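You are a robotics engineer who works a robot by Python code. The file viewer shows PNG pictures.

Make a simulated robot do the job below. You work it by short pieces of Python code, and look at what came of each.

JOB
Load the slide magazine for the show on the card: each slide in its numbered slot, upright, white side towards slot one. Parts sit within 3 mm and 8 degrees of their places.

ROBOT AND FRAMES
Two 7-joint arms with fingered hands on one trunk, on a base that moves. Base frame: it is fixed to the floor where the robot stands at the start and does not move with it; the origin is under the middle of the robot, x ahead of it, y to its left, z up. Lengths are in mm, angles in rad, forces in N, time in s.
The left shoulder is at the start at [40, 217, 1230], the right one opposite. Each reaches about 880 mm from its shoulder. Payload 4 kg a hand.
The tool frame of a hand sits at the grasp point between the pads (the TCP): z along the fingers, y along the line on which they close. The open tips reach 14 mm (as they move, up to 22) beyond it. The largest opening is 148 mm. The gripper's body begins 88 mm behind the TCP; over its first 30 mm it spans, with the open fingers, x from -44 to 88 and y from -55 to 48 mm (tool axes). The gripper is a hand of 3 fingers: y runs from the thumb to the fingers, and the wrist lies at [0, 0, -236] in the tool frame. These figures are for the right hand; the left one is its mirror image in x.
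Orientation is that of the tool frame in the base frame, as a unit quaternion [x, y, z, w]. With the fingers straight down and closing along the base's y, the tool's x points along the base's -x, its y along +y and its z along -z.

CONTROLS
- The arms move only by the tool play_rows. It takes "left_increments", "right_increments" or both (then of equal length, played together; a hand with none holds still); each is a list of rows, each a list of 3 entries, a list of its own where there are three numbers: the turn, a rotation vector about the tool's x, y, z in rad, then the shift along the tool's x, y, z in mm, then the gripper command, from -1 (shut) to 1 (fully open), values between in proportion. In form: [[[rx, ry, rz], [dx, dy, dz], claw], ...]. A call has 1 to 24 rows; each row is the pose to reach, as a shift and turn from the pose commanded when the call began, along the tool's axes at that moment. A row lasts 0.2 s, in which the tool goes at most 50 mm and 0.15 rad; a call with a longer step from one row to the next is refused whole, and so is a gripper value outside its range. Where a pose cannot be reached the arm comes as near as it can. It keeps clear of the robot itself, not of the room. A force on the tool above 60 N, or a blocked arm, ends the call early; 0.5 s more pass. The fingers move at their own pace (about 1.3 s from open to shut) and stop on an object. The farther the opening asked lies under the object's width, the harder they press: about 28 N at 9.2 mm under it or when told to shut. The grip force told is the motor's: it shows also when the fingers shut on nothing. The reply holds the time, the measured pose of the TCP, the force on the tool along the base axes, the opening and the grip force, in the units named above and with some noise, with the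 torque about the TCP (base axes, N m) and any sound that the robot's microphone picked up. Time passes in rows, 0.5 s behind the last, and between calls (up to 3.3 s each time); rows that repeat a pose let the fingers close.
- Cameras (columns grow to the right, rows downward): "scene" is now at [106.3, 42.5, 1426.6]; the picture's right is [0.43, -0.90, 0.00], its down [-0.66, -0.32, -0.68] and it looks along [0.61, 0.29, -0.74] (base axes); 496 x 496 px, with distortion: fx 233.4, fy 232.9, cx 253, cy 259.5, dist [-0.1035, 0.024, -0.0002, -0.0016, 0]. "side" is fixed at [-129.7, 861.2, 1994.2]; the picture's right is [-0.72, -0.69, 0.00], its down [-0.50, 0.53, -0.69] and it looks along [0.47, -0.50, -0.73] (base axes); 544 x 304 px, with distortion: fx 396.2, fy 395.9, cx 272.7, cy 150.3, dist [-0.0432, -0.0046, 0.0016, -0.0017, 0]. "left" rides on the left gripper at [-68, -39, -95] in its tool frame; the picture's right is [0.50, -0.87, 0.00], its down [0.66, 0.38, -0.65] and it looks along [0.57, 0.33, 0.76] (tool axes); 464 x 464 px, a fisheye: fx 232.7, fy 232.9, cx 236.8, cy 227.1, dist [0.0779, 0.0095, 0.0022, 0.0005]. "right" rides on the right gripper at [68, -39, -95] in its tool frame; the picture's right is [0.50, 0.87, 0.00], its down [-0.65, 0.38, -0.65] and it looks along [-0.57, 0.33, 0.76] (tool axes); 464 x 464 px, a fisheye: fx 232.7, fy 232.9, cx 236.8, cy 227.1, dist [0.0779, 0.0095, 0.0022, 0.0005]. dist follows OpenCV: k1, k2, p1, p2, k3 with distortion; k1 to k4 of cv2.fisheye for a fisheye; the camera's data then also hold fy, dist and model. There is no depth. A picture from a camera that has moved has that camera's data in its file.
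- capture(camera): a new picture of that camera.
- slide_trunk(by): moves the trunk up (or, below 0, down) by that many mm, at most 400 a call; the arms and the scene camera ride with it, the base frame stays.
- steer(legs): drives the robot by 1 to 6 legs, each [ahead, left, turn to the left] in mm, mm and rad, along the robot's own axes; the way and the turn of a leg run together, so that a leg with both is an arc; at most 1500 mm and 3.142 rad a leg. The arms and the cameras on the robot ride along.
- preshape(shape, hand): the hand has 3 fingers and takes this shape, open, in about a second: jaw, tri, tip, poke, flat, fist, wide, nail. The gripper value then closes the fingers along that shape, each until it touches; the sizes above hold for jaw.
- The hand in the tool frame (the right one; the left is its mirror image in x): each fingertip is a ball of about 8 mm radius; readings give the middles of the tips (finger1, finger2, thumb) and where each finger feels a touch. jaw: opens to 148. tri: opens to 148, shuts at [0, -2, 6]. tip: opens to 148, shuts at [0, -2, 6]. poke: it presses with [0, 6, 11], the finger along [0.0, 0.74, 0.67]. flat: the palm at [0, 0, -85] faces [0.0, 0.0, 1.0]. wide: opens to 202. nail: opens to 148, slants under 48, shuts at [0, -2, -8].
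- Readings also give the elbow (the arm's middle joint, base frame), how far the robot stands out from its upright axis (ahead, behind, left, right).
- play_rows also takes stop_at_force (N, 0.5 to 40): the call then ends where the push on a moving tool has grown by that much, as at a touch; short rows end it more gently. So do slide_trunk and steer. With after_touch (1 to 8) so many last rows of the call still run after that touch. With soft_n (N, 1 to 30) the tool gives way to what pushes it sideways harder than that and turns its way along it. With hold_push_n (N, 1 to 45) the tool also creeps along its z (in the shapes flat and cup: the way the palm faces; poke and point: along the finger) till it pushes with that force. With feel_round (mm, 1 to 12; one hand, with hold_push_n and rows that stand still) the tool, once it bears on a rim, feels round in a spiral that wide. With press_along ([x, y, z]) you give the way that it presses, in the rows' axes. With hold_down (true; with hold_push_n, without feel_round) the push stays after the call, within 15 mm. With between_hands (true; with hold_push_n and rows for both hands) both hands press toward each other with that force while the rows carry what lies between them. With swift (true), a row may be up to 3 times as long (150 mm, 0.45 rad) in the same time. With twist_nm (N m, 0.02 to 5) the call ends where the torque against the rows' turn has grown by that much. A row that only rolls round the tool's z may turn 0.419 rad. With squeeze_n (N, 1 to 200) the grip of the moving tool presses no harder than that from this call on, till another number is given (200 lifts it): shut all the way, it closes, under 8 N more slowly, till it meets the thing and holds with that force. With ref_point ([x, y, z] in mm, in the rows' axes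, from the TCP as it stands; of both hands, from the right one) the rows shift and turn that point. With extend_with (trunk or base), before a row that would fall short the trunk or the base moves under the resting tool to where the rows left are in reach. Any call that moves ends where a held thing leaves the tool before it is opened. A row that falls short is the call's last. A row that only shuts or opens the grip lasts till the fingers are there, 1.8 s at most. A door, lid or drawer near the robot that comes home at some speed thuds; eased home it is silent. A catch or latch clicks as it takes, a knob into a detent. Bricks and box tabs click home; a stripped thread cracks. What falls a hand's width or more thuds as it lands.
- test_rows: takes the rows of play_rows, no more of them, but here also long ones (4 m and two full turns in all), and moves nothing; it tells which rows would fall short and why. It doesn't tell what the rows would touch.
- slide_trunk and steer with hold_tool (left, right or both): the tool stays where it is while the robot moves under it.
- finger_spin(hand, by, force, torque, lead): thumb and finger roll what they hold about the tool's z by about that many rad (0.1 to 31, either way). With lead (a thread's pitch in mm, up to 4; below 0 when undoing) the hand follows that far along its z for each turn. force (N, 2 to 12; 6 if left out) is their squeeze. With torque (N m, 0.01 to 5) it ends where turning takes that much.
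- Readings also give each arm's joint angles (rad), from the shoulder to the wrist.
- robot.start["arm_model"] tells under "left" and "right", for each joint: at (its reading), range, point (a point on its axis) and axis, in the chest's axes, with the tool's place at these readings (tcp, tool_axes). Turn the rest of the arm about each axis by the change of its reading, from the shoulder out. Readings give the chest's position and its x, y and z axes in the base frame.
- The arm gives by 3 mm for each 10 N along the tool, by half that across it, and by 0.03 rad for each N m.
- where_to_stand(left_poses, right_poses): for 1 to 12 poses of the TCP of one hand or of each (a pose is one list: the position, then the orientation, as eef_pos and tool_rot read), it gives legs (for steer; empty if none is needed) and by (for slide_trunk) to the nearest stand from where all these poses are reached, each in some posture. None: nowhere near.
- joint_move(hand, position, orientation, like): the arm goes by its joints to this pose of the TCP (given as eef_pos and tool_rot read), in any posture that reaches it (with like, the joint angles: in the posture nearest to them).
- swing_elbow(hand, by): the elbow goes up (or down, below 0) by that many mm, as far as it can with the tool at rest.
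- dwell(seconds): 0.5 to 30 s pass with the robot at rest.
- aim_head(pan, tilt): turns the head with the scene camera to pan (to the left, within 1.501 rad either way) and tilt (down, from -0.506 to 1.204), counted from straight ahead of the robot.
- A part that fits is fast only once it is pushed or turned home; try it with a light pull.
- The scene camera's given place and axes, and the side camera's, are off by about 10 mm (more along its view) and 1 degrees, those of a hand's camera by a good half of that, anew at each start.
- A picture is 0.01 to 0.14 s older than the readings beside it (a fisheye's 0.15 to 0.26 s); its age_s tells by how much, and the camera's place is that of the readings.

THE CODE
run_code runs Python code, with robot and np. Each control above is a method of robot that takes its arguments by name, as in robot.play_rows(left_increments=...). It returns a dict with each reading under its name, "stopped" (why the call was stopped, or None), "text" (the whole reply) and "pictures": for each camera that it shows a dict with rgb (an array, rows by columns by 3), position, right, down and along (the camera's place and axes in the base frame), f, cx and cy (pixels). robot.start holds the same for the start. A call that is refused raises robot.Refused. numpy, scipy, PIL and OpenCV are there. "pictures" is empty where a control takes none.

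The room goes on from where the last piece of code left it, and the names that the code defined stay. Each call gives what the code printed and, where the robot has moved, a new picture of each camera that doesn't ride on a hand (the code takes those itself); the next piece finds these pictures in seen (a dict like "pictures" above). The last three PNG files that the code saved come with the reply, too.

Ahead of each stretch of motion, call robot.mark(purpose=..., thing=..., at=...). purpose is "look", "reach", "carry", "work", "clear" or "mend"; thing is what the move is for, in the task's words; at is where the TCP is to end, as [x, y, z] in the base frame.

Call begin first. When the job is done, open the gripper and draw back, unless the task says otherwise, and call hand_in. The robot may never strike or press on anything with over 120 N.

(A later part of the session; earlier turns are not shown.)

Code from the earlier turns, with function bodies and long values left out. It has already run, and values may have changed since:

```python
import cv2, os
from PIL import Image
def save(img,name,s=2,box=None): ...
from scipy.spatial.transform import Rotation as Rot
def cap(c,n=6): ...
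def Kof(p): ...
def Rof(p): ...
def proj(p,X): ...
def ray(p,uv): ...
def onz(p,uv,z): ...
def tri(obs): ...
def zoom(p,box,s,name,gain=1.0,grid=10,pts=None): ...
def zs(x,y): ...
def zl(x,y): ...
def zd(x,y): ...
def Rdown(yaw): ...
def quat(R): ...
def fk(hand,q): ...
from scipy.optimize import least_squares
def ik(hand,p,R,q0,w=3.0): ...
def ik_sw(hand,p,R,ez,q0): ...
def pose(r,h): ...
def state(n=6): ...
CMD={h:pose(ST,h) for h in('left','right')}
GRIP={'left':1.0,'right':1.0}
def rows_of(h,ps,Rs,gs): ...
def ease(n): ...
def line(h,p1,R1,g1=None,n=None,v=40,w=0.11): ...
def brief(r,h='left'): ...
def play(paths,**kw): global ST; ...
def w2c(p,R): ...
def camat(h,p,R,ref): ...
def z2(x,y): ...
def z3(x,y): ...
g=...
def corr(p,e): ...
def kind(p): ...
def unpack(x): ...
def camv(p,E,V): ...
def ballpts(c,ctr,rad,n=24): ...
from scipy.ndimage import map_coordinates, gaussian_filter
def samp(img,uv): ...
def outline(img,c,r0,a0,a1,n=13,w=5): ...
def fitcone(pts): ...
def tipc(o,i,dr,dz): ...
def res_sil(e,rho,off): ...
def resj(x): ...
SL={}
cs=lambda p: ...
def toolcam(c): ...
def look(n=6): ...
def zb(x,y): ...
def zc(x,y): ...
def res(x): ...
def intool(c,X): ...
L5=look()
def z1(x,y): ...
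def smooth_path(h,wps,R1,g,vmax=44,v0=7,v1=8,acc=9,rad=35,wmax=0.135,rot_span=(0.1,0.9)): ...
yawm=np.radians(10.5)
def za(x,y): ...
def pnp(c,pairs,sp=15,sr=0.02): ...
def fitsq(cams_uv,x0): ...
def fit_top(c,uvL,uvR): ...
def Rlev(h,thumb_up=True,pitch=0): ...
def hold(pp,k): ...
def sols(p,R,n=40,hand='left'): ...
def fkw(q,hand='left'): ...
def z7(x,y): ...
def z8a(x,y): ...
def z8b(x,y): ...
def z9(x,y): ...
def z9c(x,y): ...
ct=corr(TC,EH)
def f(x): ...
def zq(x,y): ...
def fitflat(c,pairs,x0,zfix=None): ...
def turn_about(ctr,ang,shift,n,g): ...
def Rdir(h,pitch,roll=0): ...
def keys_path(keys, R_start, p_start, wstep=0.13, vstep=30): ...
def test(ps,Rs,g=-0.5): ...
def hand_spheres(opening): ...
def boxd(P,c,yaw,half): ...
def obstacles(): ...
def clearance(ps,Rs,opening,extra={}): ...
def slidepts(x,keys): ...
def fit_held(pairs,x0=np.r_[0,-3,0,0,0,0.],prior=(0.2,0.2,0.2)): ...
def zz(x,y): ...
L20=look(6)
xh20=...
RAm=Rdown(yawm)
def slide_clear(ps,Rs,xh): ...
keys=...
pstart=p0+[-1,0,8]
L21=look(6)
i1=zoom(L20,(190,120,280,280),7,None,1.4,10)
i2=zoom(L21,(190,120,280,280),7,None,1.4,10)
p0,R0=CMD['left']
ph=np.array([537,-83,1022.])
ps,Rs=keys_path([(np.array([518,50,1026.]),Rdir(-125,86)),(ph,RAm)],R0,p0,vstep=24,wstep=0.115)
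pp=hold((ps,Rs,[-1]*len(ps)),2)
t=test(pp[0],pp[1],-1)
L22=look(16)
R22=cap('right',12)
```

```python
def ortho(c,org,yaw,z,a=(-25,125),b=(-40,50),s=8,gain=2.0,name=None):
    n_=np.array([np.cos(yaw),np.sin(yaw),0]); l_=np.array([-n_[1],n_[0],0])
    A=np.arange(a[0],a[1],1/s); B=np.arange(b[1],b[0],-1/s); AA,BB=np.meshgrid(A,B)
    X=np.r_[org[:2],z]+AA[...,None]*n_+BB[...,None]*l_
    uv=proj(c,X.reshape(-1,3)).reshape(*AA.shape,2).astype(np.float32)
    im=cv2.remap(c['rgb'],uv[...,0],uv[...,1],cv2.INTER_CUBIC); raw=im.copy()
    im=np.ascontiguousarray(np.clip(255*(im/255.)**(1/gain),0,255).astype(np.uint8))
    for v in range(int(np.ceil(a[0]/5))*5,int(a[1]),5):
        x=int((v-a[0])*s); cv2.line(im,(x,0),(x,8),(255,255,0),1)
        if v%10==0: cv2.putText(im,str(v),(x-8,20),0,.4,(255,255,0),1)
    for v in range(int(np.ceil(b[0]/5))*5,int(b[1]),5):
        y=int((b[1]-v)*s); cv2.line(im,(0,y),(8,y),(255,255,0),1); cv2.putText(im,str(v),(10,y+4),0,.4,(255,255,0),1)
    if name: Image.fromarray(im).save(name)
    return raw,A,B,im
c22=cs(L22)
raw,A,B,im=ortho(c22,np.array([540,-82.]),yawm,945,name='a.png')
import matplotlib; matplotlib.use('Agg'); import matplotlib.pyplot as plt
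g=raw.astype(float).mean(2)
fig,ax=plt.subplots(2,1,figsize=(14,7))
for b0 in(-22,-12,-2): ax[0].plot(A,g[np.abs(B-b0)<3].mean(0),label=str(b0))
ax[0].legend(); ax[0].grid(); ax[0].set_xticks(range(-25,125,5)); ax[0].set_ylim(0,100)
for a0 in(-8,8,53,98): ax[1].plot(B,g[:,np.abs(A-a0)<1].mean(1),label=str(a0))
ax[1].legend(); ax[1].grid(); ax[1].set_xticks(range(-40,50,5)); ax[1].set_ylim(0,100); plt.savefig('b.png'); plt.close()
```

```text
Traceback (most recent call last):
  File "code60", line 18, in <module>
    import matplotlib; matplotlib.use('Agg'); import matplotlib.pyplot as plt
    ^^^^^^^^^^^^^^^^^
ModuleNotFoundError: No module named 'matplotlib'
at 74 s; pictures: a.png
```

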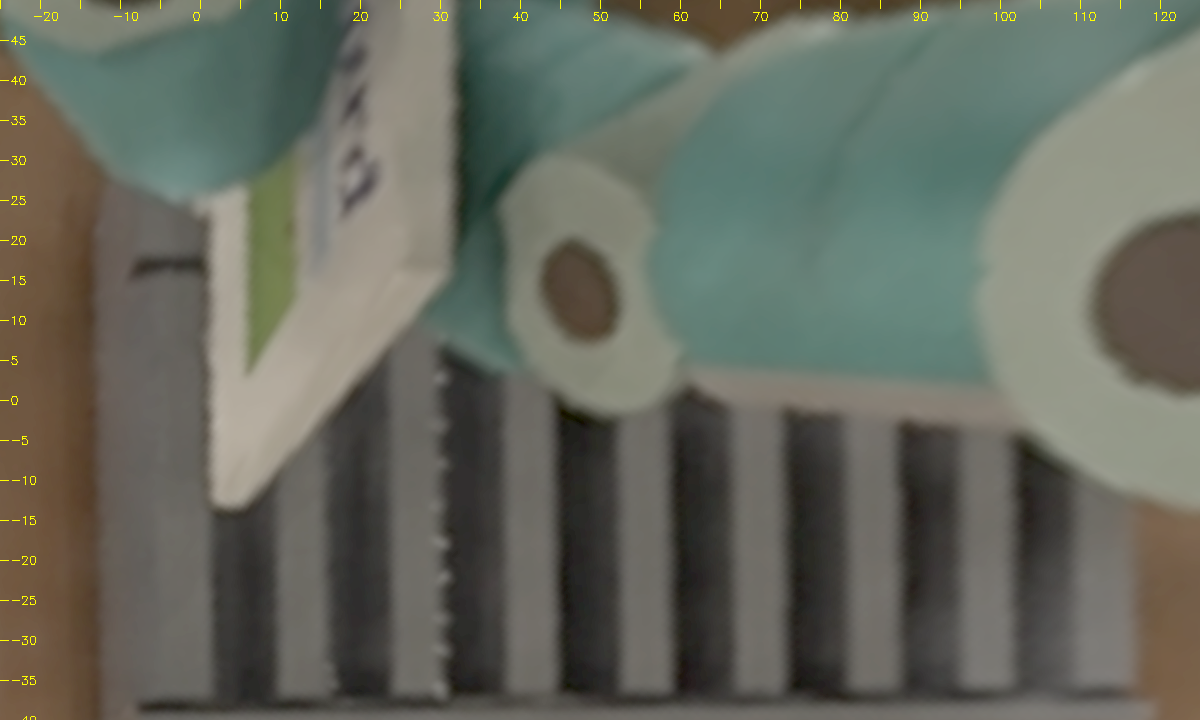

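```python
TH=3.0
def edge_search(img,uv,nrm,w,sig=0.5):
    rr=np.arange(-w,w+1e-6,0.1); v=samp(img,uv[:,None,:]+rr[None,:,None]*nrm[:,None,:])
    g=np.linalg.norm(np.gradient(gaussian_filter(v,(0,sig*10,0)),axis=1),axis=2)*10
    i=np.argmax(g,1); return uv+rr[i][:,None]*nrm,g.max(1),(i>0)&(i<len(rr)-1)
EDG=[((-1,1,0.04),(-1,1,0.96),14),((-0.95,1,0),(0.95,1,0),16),((-0.95,-1,1),(-0.25,-1,1),10),((1,-1,0.03),(1,-1,0.25),6),((1,-0.5,0),(1,0.5,0),3),((-1,-0.5,1),(-1,0.5,1),3)]
def auto_held(c,x0,name=None,quiet=False):
    img=c['rgb']; x=np.array(x0,float)
    K=np.vstack([np.array(a)+np.linspace(0,1,n)[:,None]*(np.array(b)-np.array(a)) for a,b,n in EDG]); dK=np.vstack([np.tile((np.array(b)-np.array(a))*0.01,(n,1)) for a,b,n in EDG])
    for w in (3.5,2.5,1.5,1.2):
        uv=proj(ct,slidepts(x,K)); tg=proj(ct,slidepts(x,K+dK))-uv; tg/=np.linalg.norm(tg,axis=1)[:,None]; nr_=np.c_[-tg[:,1],tg[:,0]]
        q,g,ok=edge_search(img,uv,nr_,w); ok&=g>4
        f=lambda y: np.r_[((proj(ct,slidepts(y,K))-q)*nr_).sum(1)[ok]/0.3,y[3:]/0.1]
        s=least_squares(f,x,loss='cauchy',x_scale='jac'); x=s.x
    bl=slidepts(x,[(-1,0,1),(0,0,1),(1,0,1)])
    if not quiet: print('held: top',x[:3],'turn',np.degrees(x[3:]),'bottom mid',bl[1],'rms px',np.round(np.median(np.abs(s.fun[:-3]))*.3,2),'n',ok.sum(),'/',len(ok))
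    if name is not None: return x,zoom(c,(185,120,285,280),6,name or None,1.5,10,proj(ct,slidepts(x,K)))
    return x
xh22,im1=auto_held(L22,xh20,''); x21,im2=auto_held(L21,xh20,''); x20=auto_held(L20,xh20); x5=auto_held(L5,np.r_[0,-3.4,-1.7,0,0,0])
Image.fromarray(np.hstack([im1,im2])).save('a.png')
# magazine: x0,y0 = middle of slot 1, yaw, top z; pitch, slot width and length
MP=dict(pitch=14.0,w=7.5,L=53.4)
def magpts(m,ab):
    ab=np.atleast_2d(np.array(ab,float)); n_=np.array([np.cos(m[2]),np.sin(m[2]),0]); l_=np.array([-n_[1],n_[0],0])
    return np.r_[m[:2],m[3]]+ab[:,:1]*n_+ab[:,1:2]*l_
def teal(img,uv,rad=3):
    v=img.astype(int); mk=((v[...,1]-v[...,0]>9)|(v.mean(2)>95)).astype(np.uint8); mk=cv2.dilate(mk,np.ones((2*rad+1,2*rad+1),np.uint8))
    u=np.clip(np.round(uv).astype(int),0,463); return mk[u[:,1],u[:,0]]>0
m0=np.r_[(np.array([540,-82,0.])+5*np.array([np.cos(yawm),np.sin(yawm),0])-11.5*np.array([-np.sin(yawm),np.cos(yawm),0]))[:2],np.radians(11.2),947.5]
raw,A,B,im=ortho(c22,m0,m0[2],947.5,a=(-20,120),b=(-35,35),s=9,name='b.png')
g=raw.astype(float).mean(2)
def cross(xs,prof,lo,hi):
    m_=(xs>=lo)&(xs<=hi); x_,p_=xs[m_],gaussian_filter(prof,2)[m_]; d=np.abs(np.gradient(p_)); return x_[np.argmax(d)]
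for b0 in(-21,-14,-6):
    pr_=g[np.abs(B-b0)<2.5].mean(0); e=np.array([[cross(A,pr_,14*i+s_*3.75-2,14*i+s_*3.75+2) for s_ in(-1,1)] for i in range(8)]); print(b0,e.mean(1),e[:,1]-e[:,0])
for a0 in(-8,7,21,49,77,91):
    pr_=g[:,np.abs(A-a0)<1.2].mean(1); m_=(B<-22)&(B>-31); m2=(B>22)&(B<32); print(a0,B[m_][np.argmin(pr_[m_])],B[m2][np.argmin(pr_[m2])])
```

```text
held: top [ 1.17 -3.82 -7.93] turn [-1.44  0.23 -0.11] bottom mid [ 1.37 -2.56 42.06] rms px 0.09 n 52 / 52
held: top [ 1.16 -3.77 -7.86] turn [-1.51  0.41 -0.1 ] bottom mid [ 1.52 -2.46 42.12] rms px 0.09 n 52 / 52
held: top [ 1.34 -3.07 -8.05] turn [ 0.12 -0.24 -0.19] bottom mid [ 1.14 -3.18 41.95] rms px 0.09 n 52 / 52
held: top [ 0.73 -2.74 -1.58] turn [-0.89 -1.08  0.96] bottom mid [-0.22 -1.98 48.41] rms px 0.11 n 52 / 52
-21 [-0.39 14.11 28.11 42.   56.11 70.06 84.06 98.  ] [8.33 7.78 7.78 8.   8.   7.89 7.67 7.78]
-14 [-0.39 13.83 28.11 42.11 56.   70.22 84.17 97.94] [8.11 8.11 7.78 8.   8.   7.78 7.67 7.89]
-6 [-0.33 13.78 28.11 42.   56.   70.11 84.06 98.22] [8.22 8.22 7.56 8.   8.   8.   7.67 7.56]
-8 -27.000000000001762 27.44444444444423
7 -27.000000000001762 31.777777777777686
21 -27.000000000001762 27.555555555555344
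49 -27.000000000001762 26.88888888888866
77 -27.000000000001762 31.999999999999915
91 -26.888888888890648 31.999999999999915
at 74 s; pictures: a.png, b.png
```

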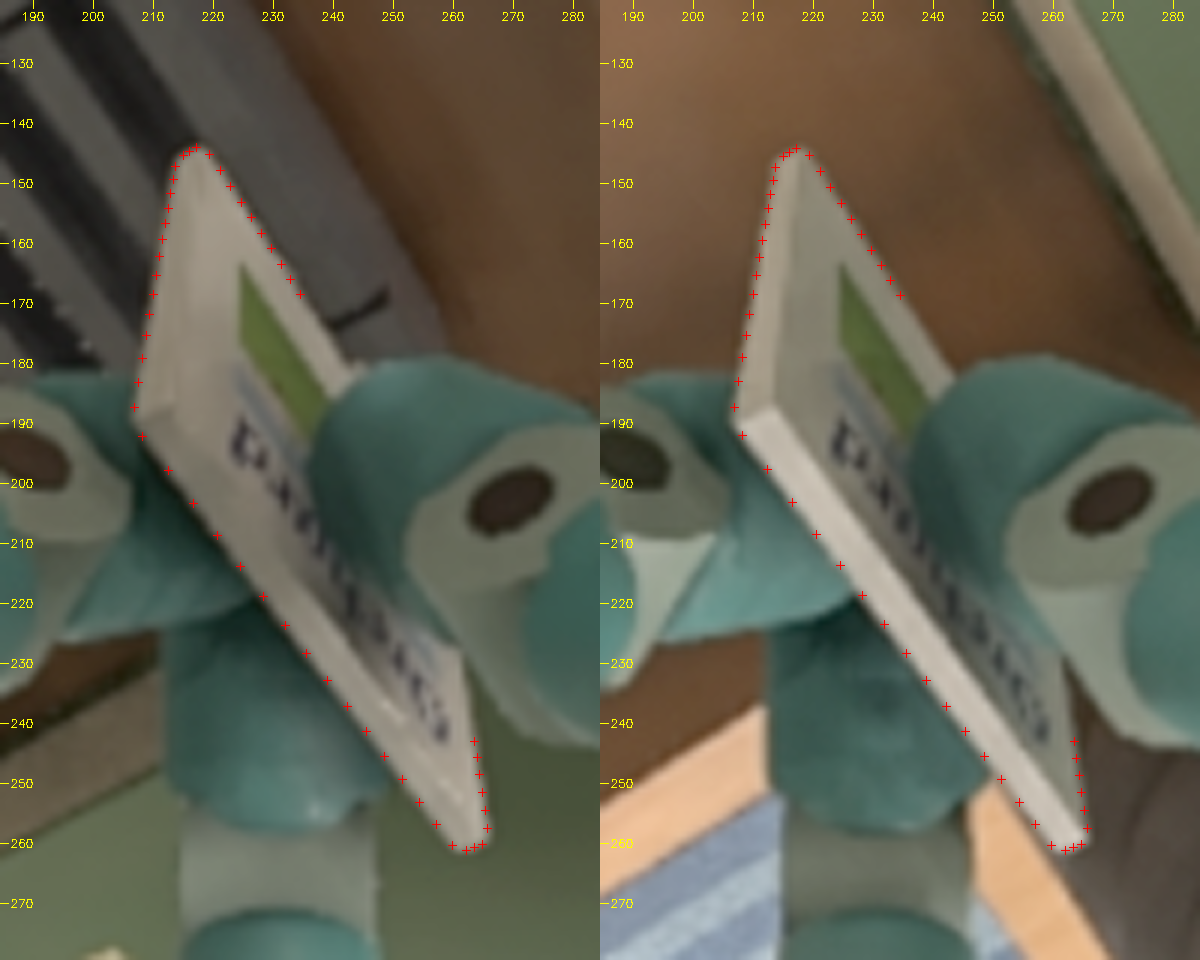

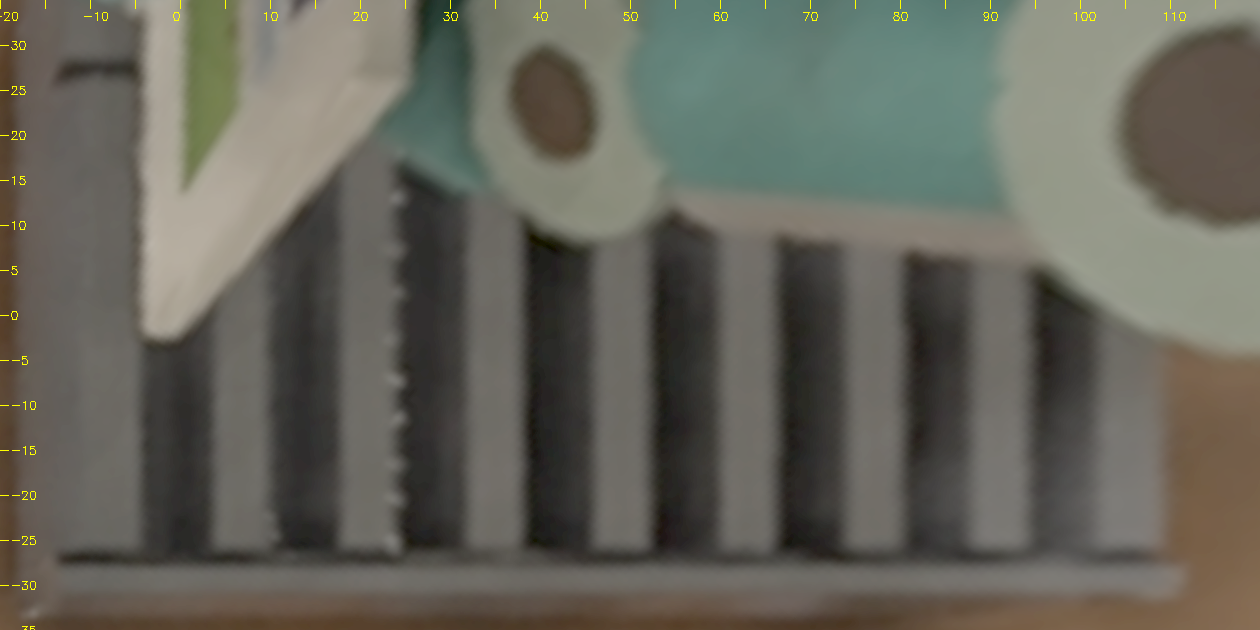

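```python
def auto_mag(c,m,slots=range(8),fixz=False,name=None,sidemask=None,brange=(-23,23)):
    cc=cs(c); img=c['rgb']; m=np.array(m,float)
    v=img.astype(int); mk=((v[...,1]-v[...,0]>8)|(v.mean(2)>LIGHT)).astype(np.uint8); mk=cv2.dilate(mk,np.ones((7,7),np.uint8))
    def masked(uv):
        u=np.round(uv).astype(int); out=(u.min(1)<4)|(u.max(1)>459); u=np.clip(u,0,463); return out|(mk[u[:,1],u[:,0]]>0)
    AB=np.array([(14*i+s_*3.95,b) for i in slots for s_ in(-1,1) for b in np.linspace(*brange,12)]); SG=np.array([s_ for i in slots for s_ in(-1,1) for b in range(12)])
    LB=np.array([(a,s_*27.2) for s_ in(-1,1) for a in [-11,-9,-7]+[14*i+7+d for i in range(7) for d in(-1,1)]+[105,107]])
    gray=img.astype(float).mean(2); m_in=m.copy()
    def sg(uv): return map_coordinates(gray,[uv[...,1],uv[...,0]],order=3,mode='nearest')
    for w in (3.2,2.0,1.3):
        rr=np.arange(-w,w+1e-6,0.05)
        P=np.stack([proj(cc,magpts(m,AB+[d,0])) for d in rr],1); pr_=sg(P); g=np.gradient(gaussian_filter(pr_,(0,7)),axis=1)*SG[:,None]*20
        i=np.argmax(g,1); ok=(i>0)&(i<len(rr)-1)&(g.max(1)>2.5)&~masked(P[:,len(rr)//2]); q1=P[np.arange(len(i)),i]
        P2_=np.stack([proj(cc,magpts(m,LB+[0,d])) for d in rr],1); pr2=gaussian_filter(sg(P2_),(0,3)); j=np.argmin(pr2,1)
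        ok2=(j>0)&(j<len(rr)-1)&(np.minimum(pr2[:,0],pr2[:,-1])-pr2.min(1)>2)&~masked(P2_[:,len(rr)//2]); q2=P2_[np.arange(len(j)),j]
        D1=np.array([ray(cc,u) for u in q1[ok]]); D2=np.array([ray(cc,u) for u in q2[ok2]]).reshape(-1,3)
        def f(y):
            n_=np.array([np.cos(y[2]),np.sin(y[2])]); l_=np.array([-n_[1],n_[0]]); h=y[3]-cc['position'][2]
            X1=cc['position'][:2]+D1[:,:2]*(h/D1[:,2:]); X2=cc['position'][:2]+D2[:,:2]*(h/D2[:,2:])
            return np.r_[((X1-y[:2])@n_-AB[ok,0])/0.25,((X2-y[:2])@l_-LB[ok2,1])/0.25,(y[3]-m_in[3])/(0.05 if fixz else 3),(y[:2]-m_in[:2])/10]
        s=least_squares(f,m,loss='cauchy',x_scale='jac'); m=s.x
    print('mag',m[:2],'yaw',round(np.degrees(m[2]),2),'z',round(m[3],2),'n',ok.sum(),ok2.sum(),'med',np.round(np.median(np.abs(s.fun))*.25,2))
    if name is not None:
        pts=np.vstack([proj(cc,magpts(m,AB[ok])),proj(cc,magpts(m,LB[ok2]))]); return m,pts
    return m
LIGHT=95
m22,pts=auto_mag(L22,m0,name='')
def slide_world(c,x,keys):
    p,R=toolcam(c); return p+slidepts(x,keys)@R.T
def rel_slot(c,x,m,i):
    P=slide_world(c,x,[(-1,0,1),(1,0,1),(0,0,0)]); n_=np.array([np.cos(m[2]),np.sin(m[2]),0]); l_=np.array([-n_[1],n_[0],0]); o=magpts(m,[14*i,0])[0]
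    return np.c_[(P-o)@n_,(P-o)@l_,P[:,2]-m[3]]
def target(c,x,m,i,h,da=0.0):
    # commanded tool pose that puts the slide's bottom middle h above slot i's mouth, upright
    p,R=toolcam(c); pc,Rc=CMD['left']
    flip=np.dot(R[:2,1],[np.cos(m[2]),np.sin(m[2])])<0
    Rt=Rdown(m[2]+(np.pi if flip else 0))@Rot.from_rotvec(x[3:]).as_matrix().T
    pt=magpts(m,[14*i+da,0])[0]+[0,0,h]-Rt@slidepts(x,[(0,0,1)])[0]
    return pc+(pt-p),Rt@R.T@Rc
print(rel_slot(L22,xh22,m22,0))
pt,Rt=target(L22,xh22,m22,0,4); print(pt,np.degrees(Rot.from_matrix(Rt@CMD['left'][1].T).as_rotvec()))
def approach(pt,Rt,n,g=-1,lead=1.5):
    p0,R0=CMD['left']; s_=ease(n); sx=np.minimum(1,s_*lead); rv=Rot.from_matrix(Rt@R0.T).as_rotvec()
    return [np.r_[(p0+(pt-p0)*a)[:2],p0[2]+(pt[2]-p0[2])*b] for a,b in zip(sx,s_)],[Rot.from_rotvec(rv*a).as_matrix()@R0 for a in sx],[g]*n
r=play({'left':hold(approach(pt,Rt,4),2)})
L23=look(10)
xh23=auto_held(L23,xh22); m23,pts=auto_mag(L23,m22,name='')
print(rel_slot(L23,xh23,m23,0))
zoom(L23,(60,90,290,270),5,'a.png',1.9,10,pts)
```

```text
mag [546.65 -92.33] yaw 11.26 z 948.04 n 127 22 med 0.1
[[-10.8  -11.76  32.62]
 [-10.17  38.24  32.61]
 [-11.6   13.27  82.6 ]]
[550.8  -93.73 993.31] [-0.23  1.26  0.73]
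t 76.2 stop None pos [552.4 -93.4 992.7] err [ 1.6   0.33 -0.61] roterr deg [-0.14  0.09 -0.26] F [0.4, 0.2, -0.3] open 2.9 ff 3.8
  tips [[-6.2, 5.1, 5.9], [5.3, 4.8, 5.3], [-0.2, -11.7, 6.4]] q [1.555, -0.079, -1.536, 1.48, -2.208, 1.955, -2.21] elbow [471.0, 176.3, 1220.0]
   ['left_mean force: [0.0, -0.02, -0.11]', 'left_touch: [[-3.4, 1.0, 6.2], [3.4, 0.8, 5.7], [-0.3, -5.1, 6.0]]', "left joints allow a turn about the tool's z of: [0.873, -5.585]"]
cam-tool [552.14 -94.12 993.04] err [ 1.34 -0.39 -0.28] rot [-0.09  0.02 -0.22]
held: top [ 1.17 -3.8  -7.9 ] turn [-1.55  0.27 -0.09] bottom mid [ 1.4  -2.45 42.08] rms px 0.09 n 52 / 52
mag [547.5  -92.94] yaw 11.33 z 947.27 n 45 23 med 0.12
[[  0.81 -25.71   3.67]
 [  1.02  24.29   3.84]
 [  0.71  -0.88  53.75]]
at 76 s; pictures: scene, side, a.png
```

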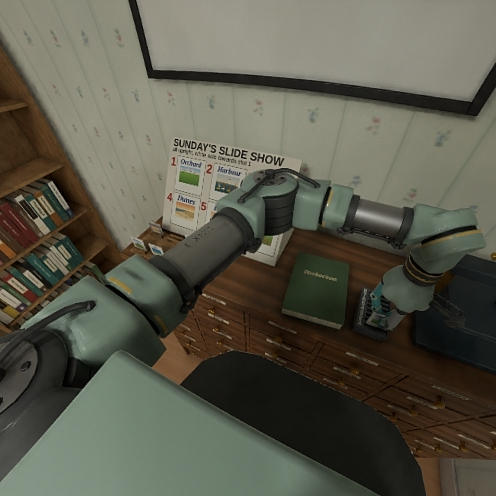

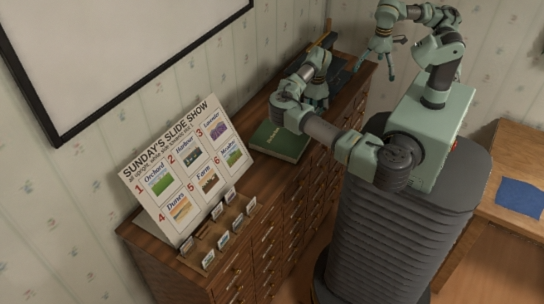

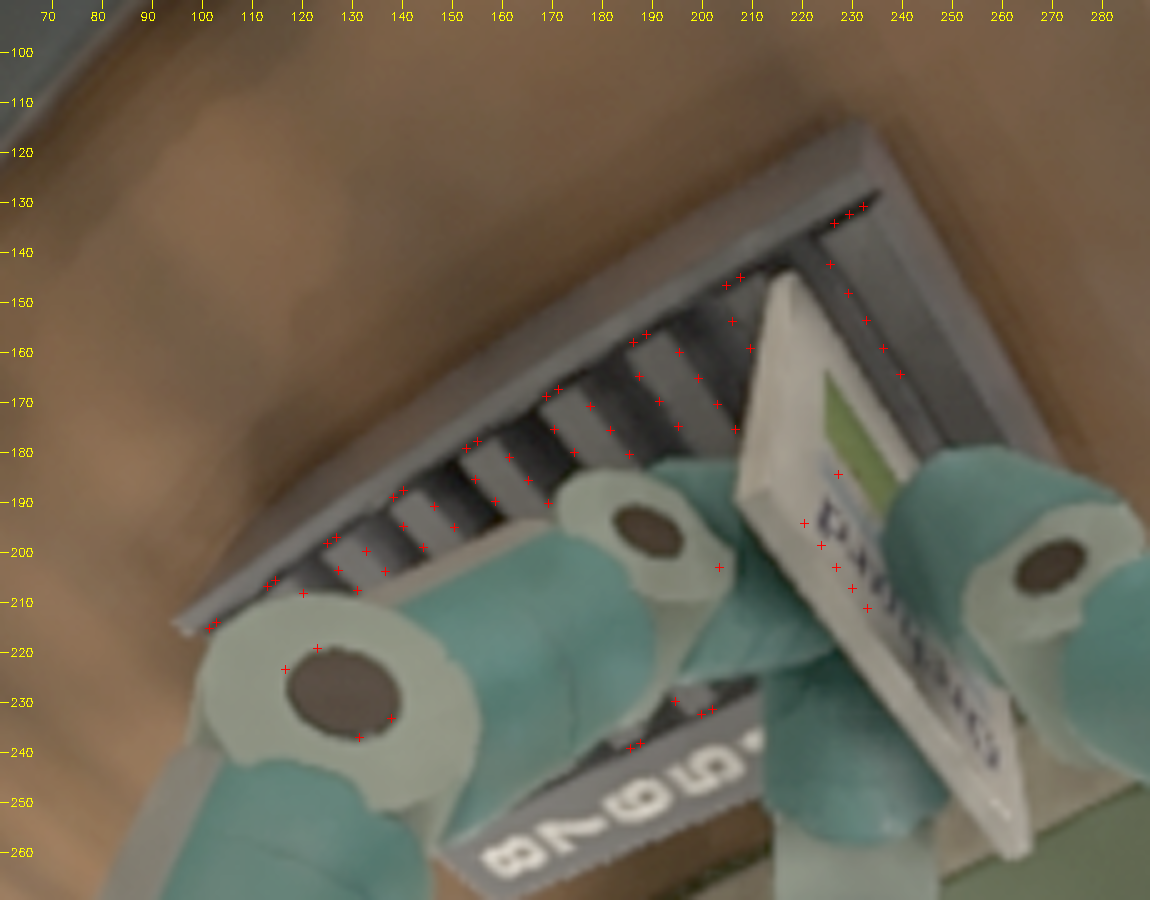

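```python
pt,Rt=target(L23,xh23,m23,0,-23)
p0,R0=CMD['left']
ps=[np.r_[pt[:2],p0[2]-1]]+[np.r_[pt[:2],p0[2]+(pt[2]-p0[2])*t] for t in (0.15,0.32,0.5,0.68,0.84,0.95,1)]
r=play({'left':hold((ps,[Rt]*len(ps),[-1]*len(ps)),2)},stop_at_force=2.5)
L24=look(10)
zoom(L24,(60,90,300,300),5,'a.png',1.9,10,proj(ct,slidepts(xh23,[(a,b,0) for a in(-1,1) for b in(-1,1)])))
R24=cap('right',12); zoom(R24,(230,235,350,345),9,'b.png',2.0,10)
```

```text
t 78.4 stop None pos [549.2 -94.  966.9] err [-0.71 -0.98  0.35] roterr deg [ 0.18 -0.01  0.14] F [-0.3, 0.6, 1.4] open 2.9 ff 4.0
  tips [[-6.2, 5.1, 5.9], [5.3, 4.8, 5.3], [-0.2, -11.7, 6.4]] q [1.51, -0.08, -1.564, 1.48, -2.231, 1.916, -2.18] elbow [469.1, 178.4, 1206.0]
   ['left_mean force: [0.25, 0.0, -0.12]', 'left_touch: [[-3.3, 1.2, 6.4], [2.4, 1.5, 6.9], [0.5, -5.4, 5.5]]', "left joints allow a turn about the tool's z of: [0.873, -5.585]"]
cam-tool [550.28 -93.66 967.78] err [ 0.37 -0.64  1.22] rot [ 0.13 -0.07  0.01]
at 78 s; pictures: scene, side, a.png, b.png
```

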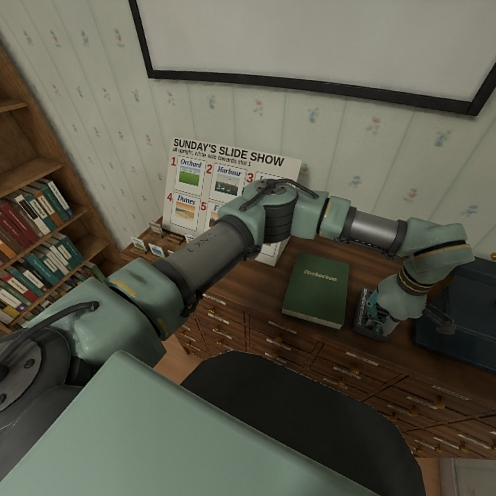

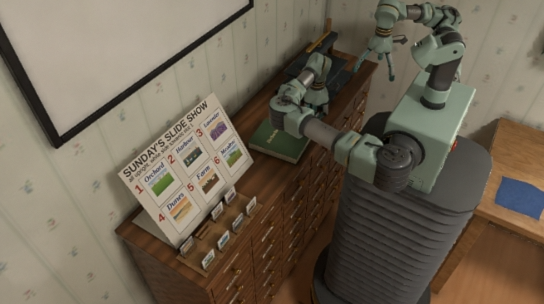

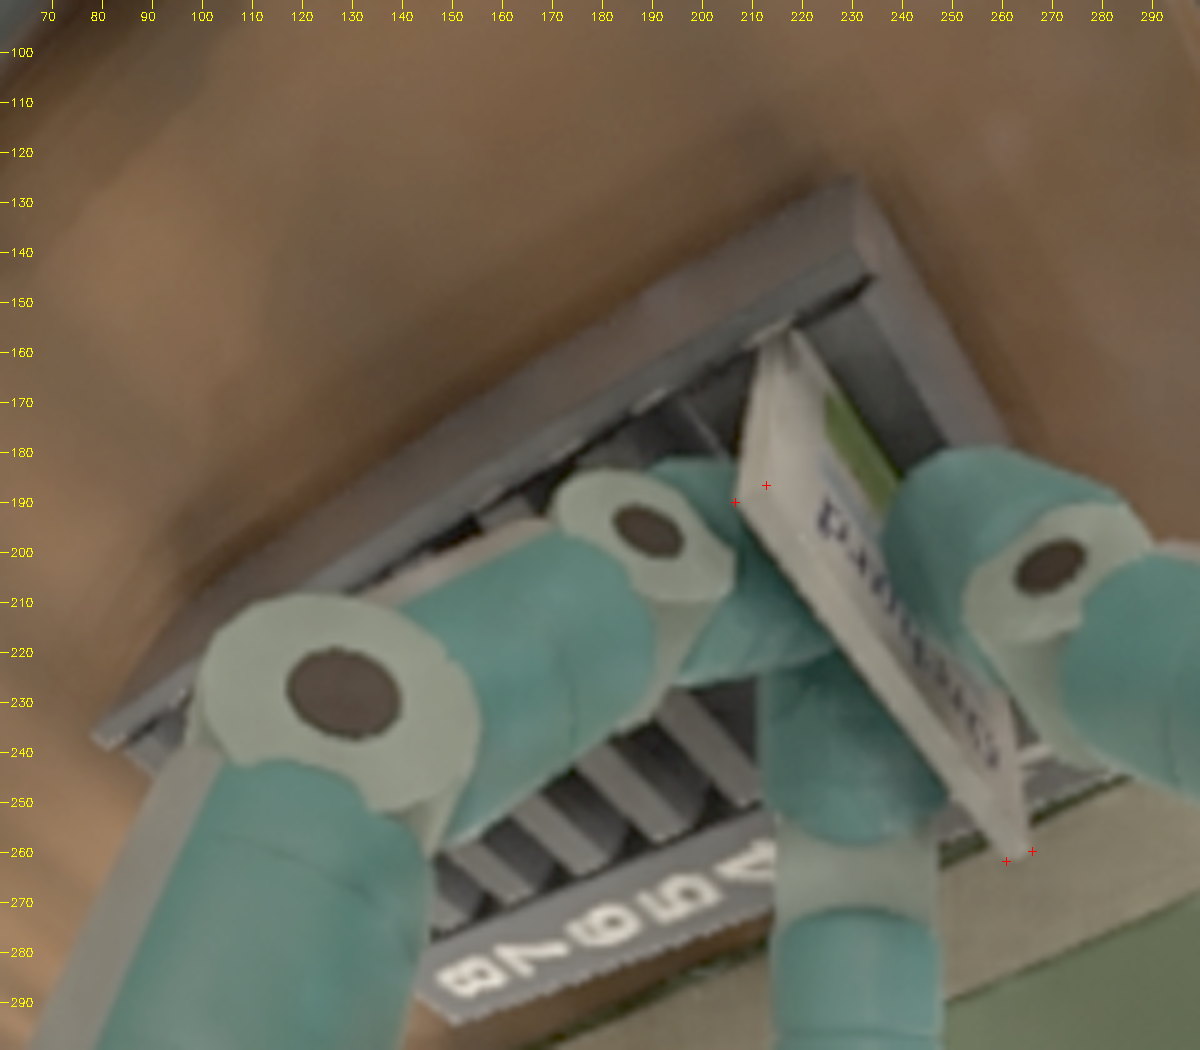

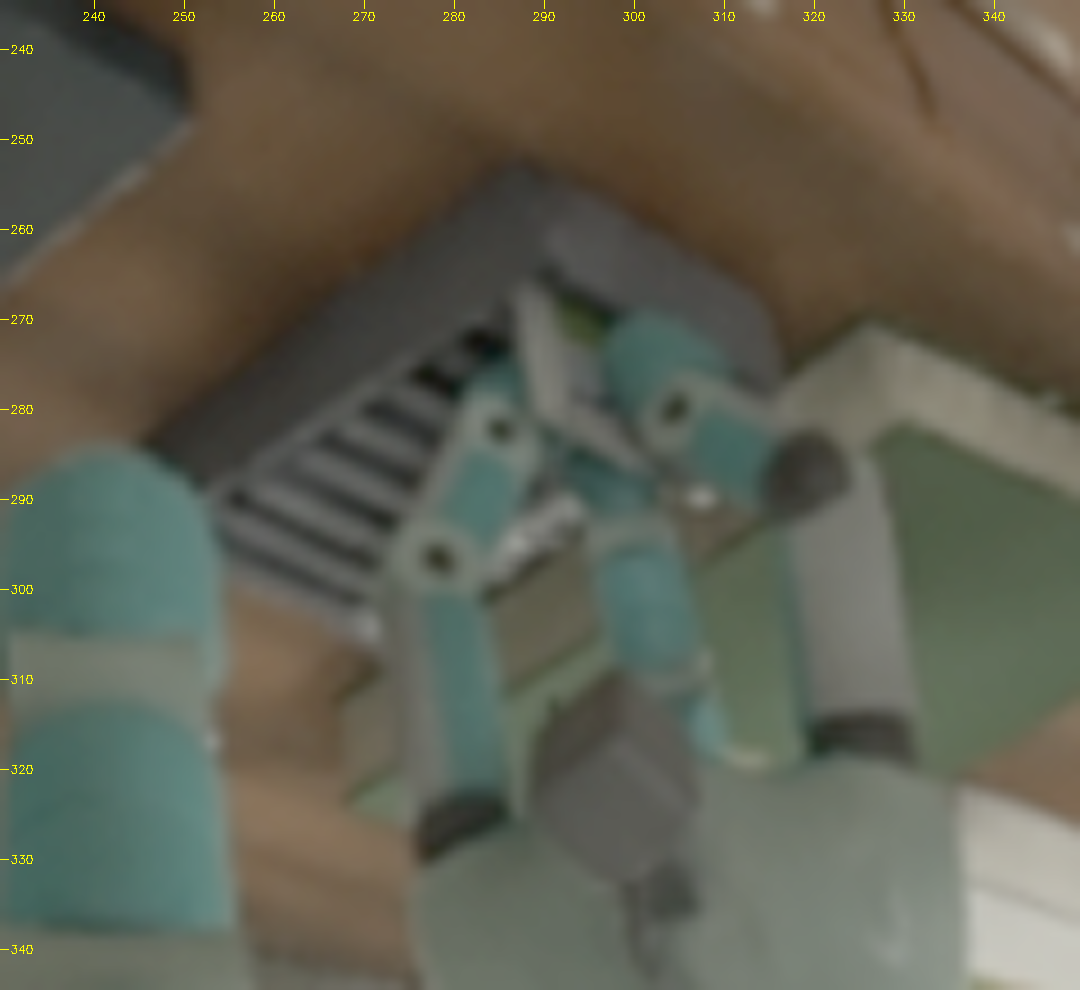

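```python
p0,R0=CMD['left']; G30=30/74-1
robot.mark(purpose='clear',thing='Orchard slide in slot 1',at=(p0+[0,0,48]).tolist())
ps=[p0,p0,p0+[0,0,3],p0+[0,0,14],p0+[0,0,30],p0+[0,0,43],p0+[0,0,48]]; gs=[16/74-1,G30,G30,G30,G30,G30,G30]
r=play({'left':hold((ps,[R0]*len(ps),gs),1)})
L25=look(12)
m25,pts=auto_mag(L25,m23,slots=range(2,8),name='')
zoom(L25,(70,70,290,250),6,'a.png',1.9,10,pts)
```

```text
t 81.1 stop None pos [ 549.4  -94.4 1014.5] err [-0.51 -1.38 -0.05] roterr deg [ 0.18 -0.01  0.14] F [0.4, 0.9, -0.5] open 30.4 ff 0.0
  tips [[-20.4, 12.4, 6.4], [19.9, 10.4, 5.4], [0.5, -22.2, 6.2]] q [1.585, -0.079, -1.511, 1.485, -2.199, 1.991, -2.211] elbow [470.9, 177.9, 1235.1]
   ["left joints allow a turn about the tool's z of: [0.873, -5.585]"]
cam-tool [ 549.65  -93.13 1014.2 ] err [-0.26 -0.11 -0.36] rot [ 0.14 -0.08  0.05]
mag [546.86 -92.33] yaw 11.21 z 948.82 n 34 23 med 0.06
at 81 s; pictures: scene, side, a.png
```

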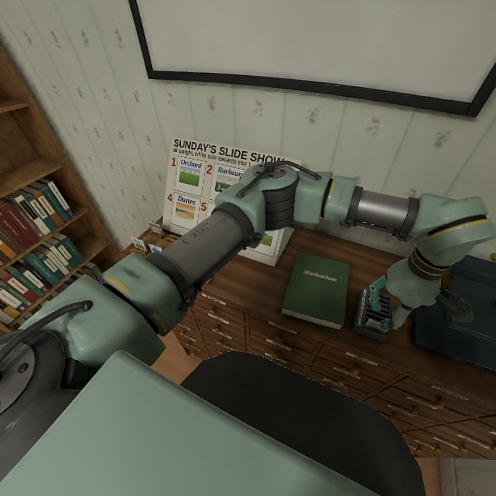

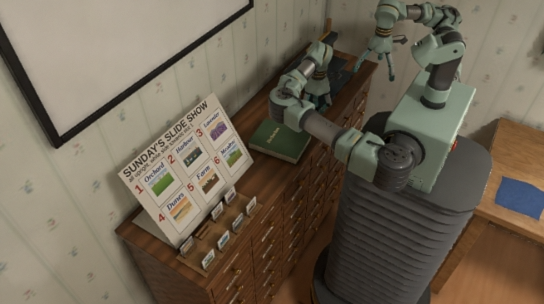

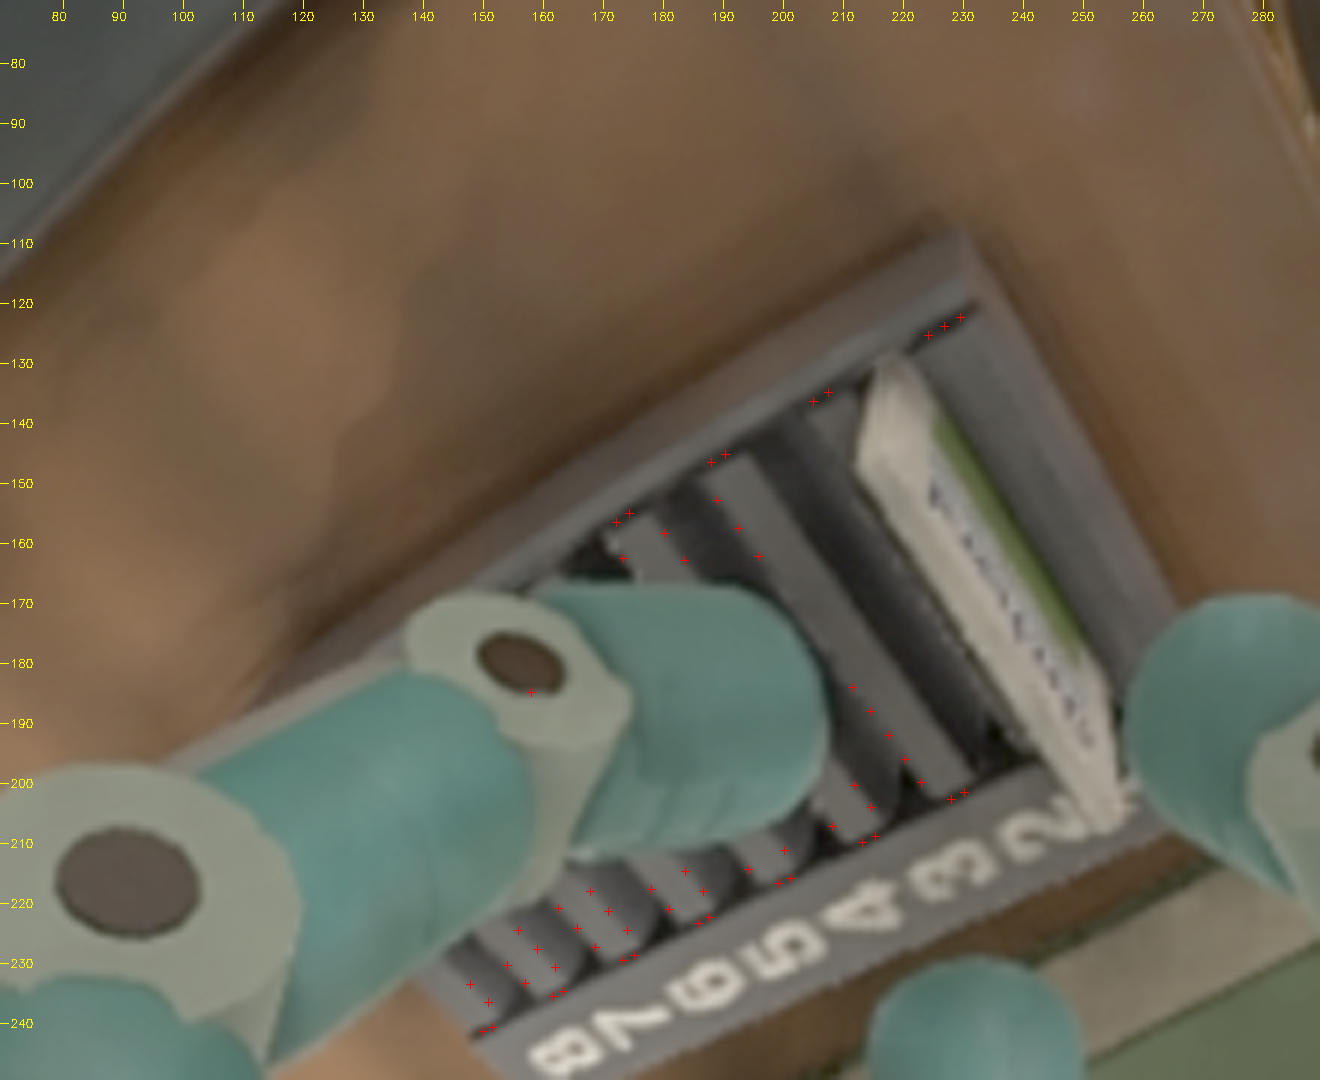

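```python
c25=cs(L25)
def zz(x,y): return (70+x/6-.5,70+y/6-.5)
def magc(m,X):
    n_=np.array([np.cos(m[2]),np.sin(m[2]),0]); l_=np.array([-n_[1],n_[0],0]); d=np.atleast_2d(X)-np.r_[m[:2],m[3]]; return np.c_[d@n_,d@l_,d[:,2]]
print('far top edge',magc(m25,np.array(fit_top(c25,zz(852,468),zz(1098,833)))))
def mpts(m,abz):
    abz=np.atleast_2d(np.array(abz,float)); P=magpts(m,abz[:,:2]); P[:,2]+=abz[:,2]; return P
pts=proj(c25,mpts(m25,[(a,b,z) for a in(-1.5,1.5) for b in(-25,25) for z in(0,22.5)]))
zoom(L25,(195,115,275,220),11,'a.png',1.9,10,pts)
raw,A,B,im=ortho(c25,m25,m25[2],m25[3],a=(-20,60),b=(-35,45),s=12,gain=2.3,name='b.png')
```

```text
far top edge [[  1.71 -25.67  25.93]
 [  1.    24.33  25.93]]
at 81 s; pictures: a.png, b.png
```

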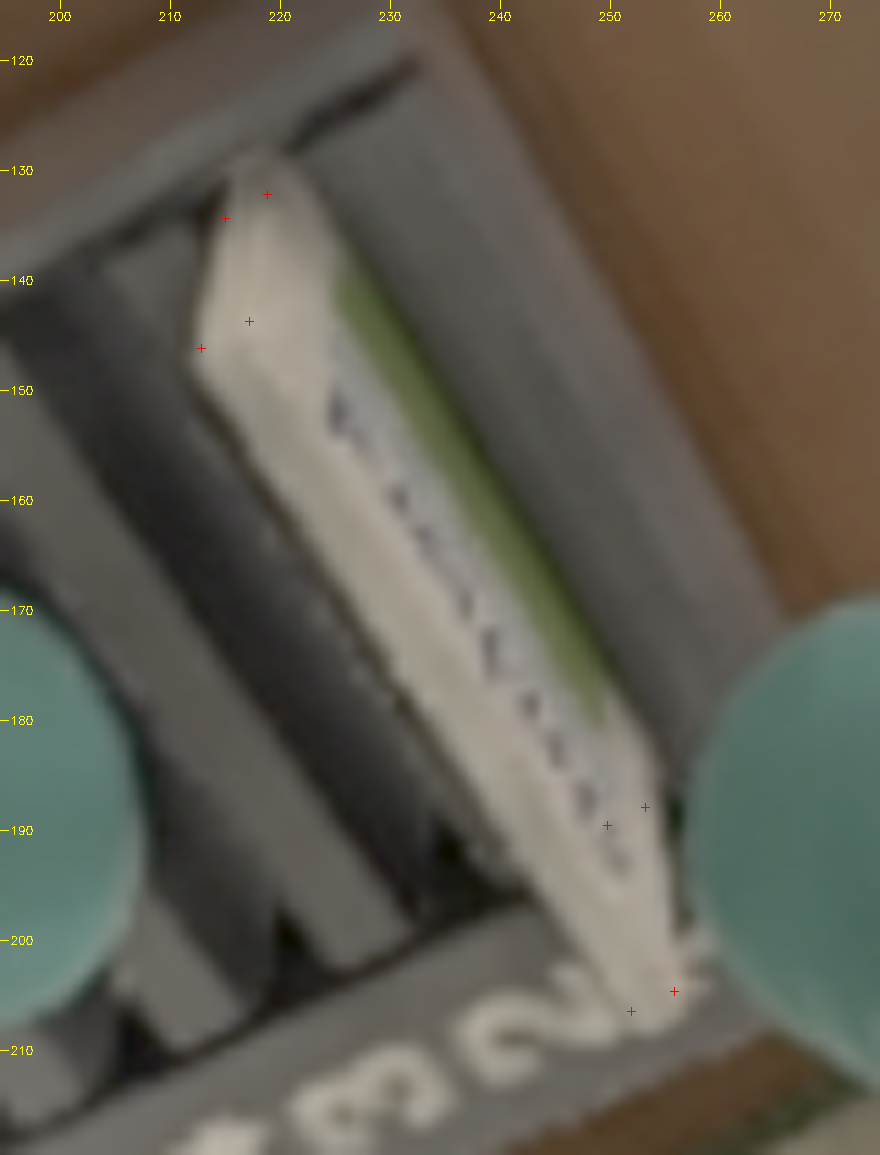

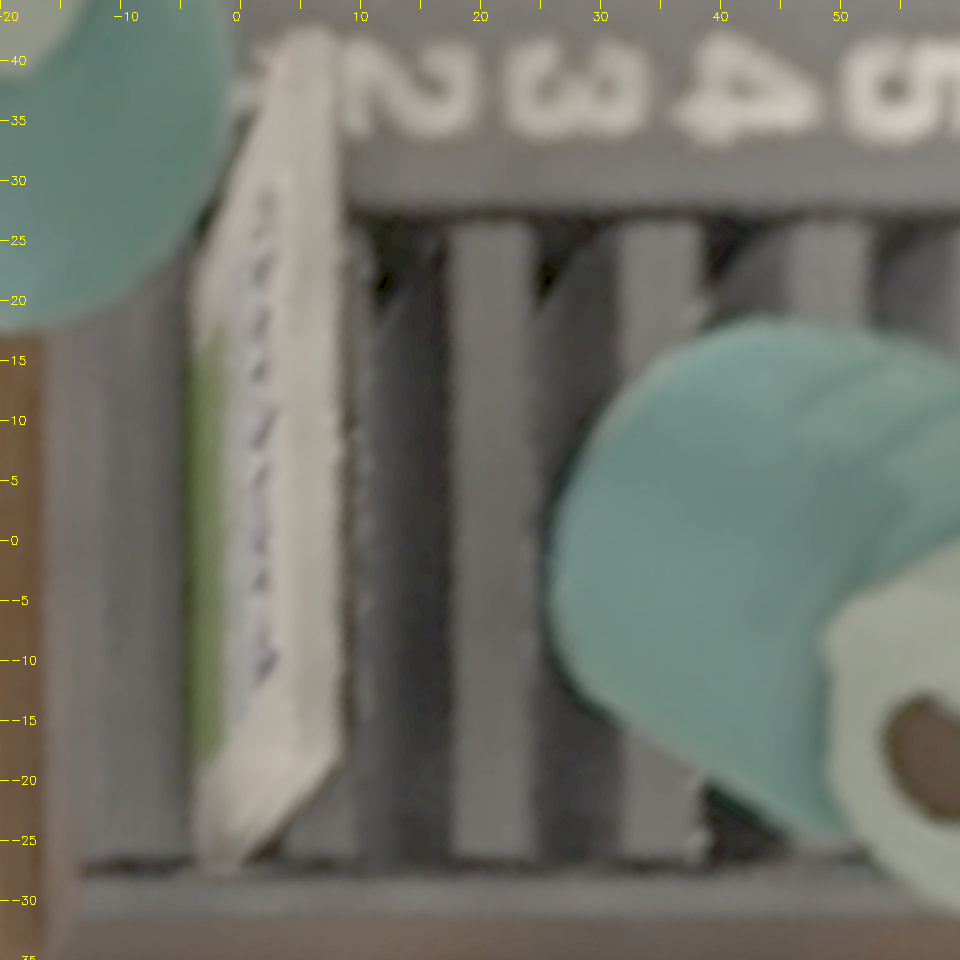

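```python
yawr=np.radians(11.95); nr=np.array([np.cos(yawr),np.sin(yawr),0]); lr=np.array([-nr[1],nr[0],0]); RBr=Rdown(yawr+np.pi)
ZTOP=-4.5; YS=-3.3
def grasp_pose(k_): return SL[k_]+YS*nr+[0,0,ZTOP]
def travel(p1,R1,turn,g,zc,nmax=23,vmax=42,lift_first=0,rot_span=(0,1),wmax=0.145):
    # flowing path at height zc, ending with a drop to p1; turn = signed angle about the vertical
    p0,R0=CMD['left']; p1=np.array(p1,float); wps=[]; rad=[]
    if zc-p0[2]>8: wps.append(np.r_[p0[:2],zc]); rad.append((max(1,zc-p0[2]-lift_first),45))
    if zc-p1[2]>8: wps.append(np.r_[p1[:2],zc]); rad.append((60,zc-p1[2]))
    wps.append(p1)
    ps,_,_=smooth_path('left',wps,np.array([0,0,turn*0.93]),g,vmax=vmax,v0=6,v1=5,acc=8,rad=rad,wmax=wmax,rot_span=rot_span)
    n=len(ps); u=np.clip((np.arange(1,n+1)/n-rot_span[0])/(rot_span[1]-rot_span[0]),0,1); u=0.88*u+0.12*(3*u*u-2*u**3)
    rest=Rot.from_matrix(R1@(Rot.from_euler('z',turn).as_matrix()@R0).T).as_rotvec()
    Rs=[Rot.from_rotvec(rest*t).as_matrix()@Rot.from_euler('z',turn*t).as_matrix()@R0 for t in u]
    gs=[GRIP['left']+(g-GRIP['left'])*min(1,(i+1)/4) for i in range(n)]
    return ps,Rs,gs
def yaw_of(R): return np.arctan2(R[1,1],R[0,1])
def steps(pp):
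    ps=[CMD['left'][0]]+list(pp[0]); Rs=[CMD['left'][1]]+list(pp[1])
    return len(pp[0]),round(max(np.linalg.norm(np.diff(ps,axis=0),axis=1)),1),round(max(np.linalg.norm(Rot.from_matrix(Rs[i+1]@Rs[i].T).as_rotvec()) for i in range(len(ps)-1)),3)
pg=grasp_pose('F3'); G36=36/74-1
turn=(yawr+np.pi-yaw_of(CMD['left'][1]))%(2*np.pi); print(np.degrees(turn))
pp=travel(pg+[0,0,42],RBr,turn,G36,1014,wmax=0.148)
print(steps(pp),clearance(pp[0],pp[1],36))
rows=rows_of('left',*pp); print(np.round([r_[0] for r_ in rows[-3:]],2))
if len(rows)<=24: print(test(pp[0],pp[1]))
```

```text
180.4881229048913
(23, np.float64(30.4), np.float64(0.145)) {'book': (44, 7), 'F2': (31, 21), 'F3': (20, 17), 'F4': (20, 16)}
[[-0.   -0.04 -2.9 ]
 [-0.   -0.04 -3.03]
 [ 0.    0.04  3.13]]
left hand would fall short: row 23 (row 23: joint 3, 7 at its end (1 is at the shoulder); short by 4.0 mm and 3.107 rad; another posture of the arm reaches the last pose; with extend_with the robot looks for a place from which the rows are in reach)
at 81 s; pictures: scene, side
```

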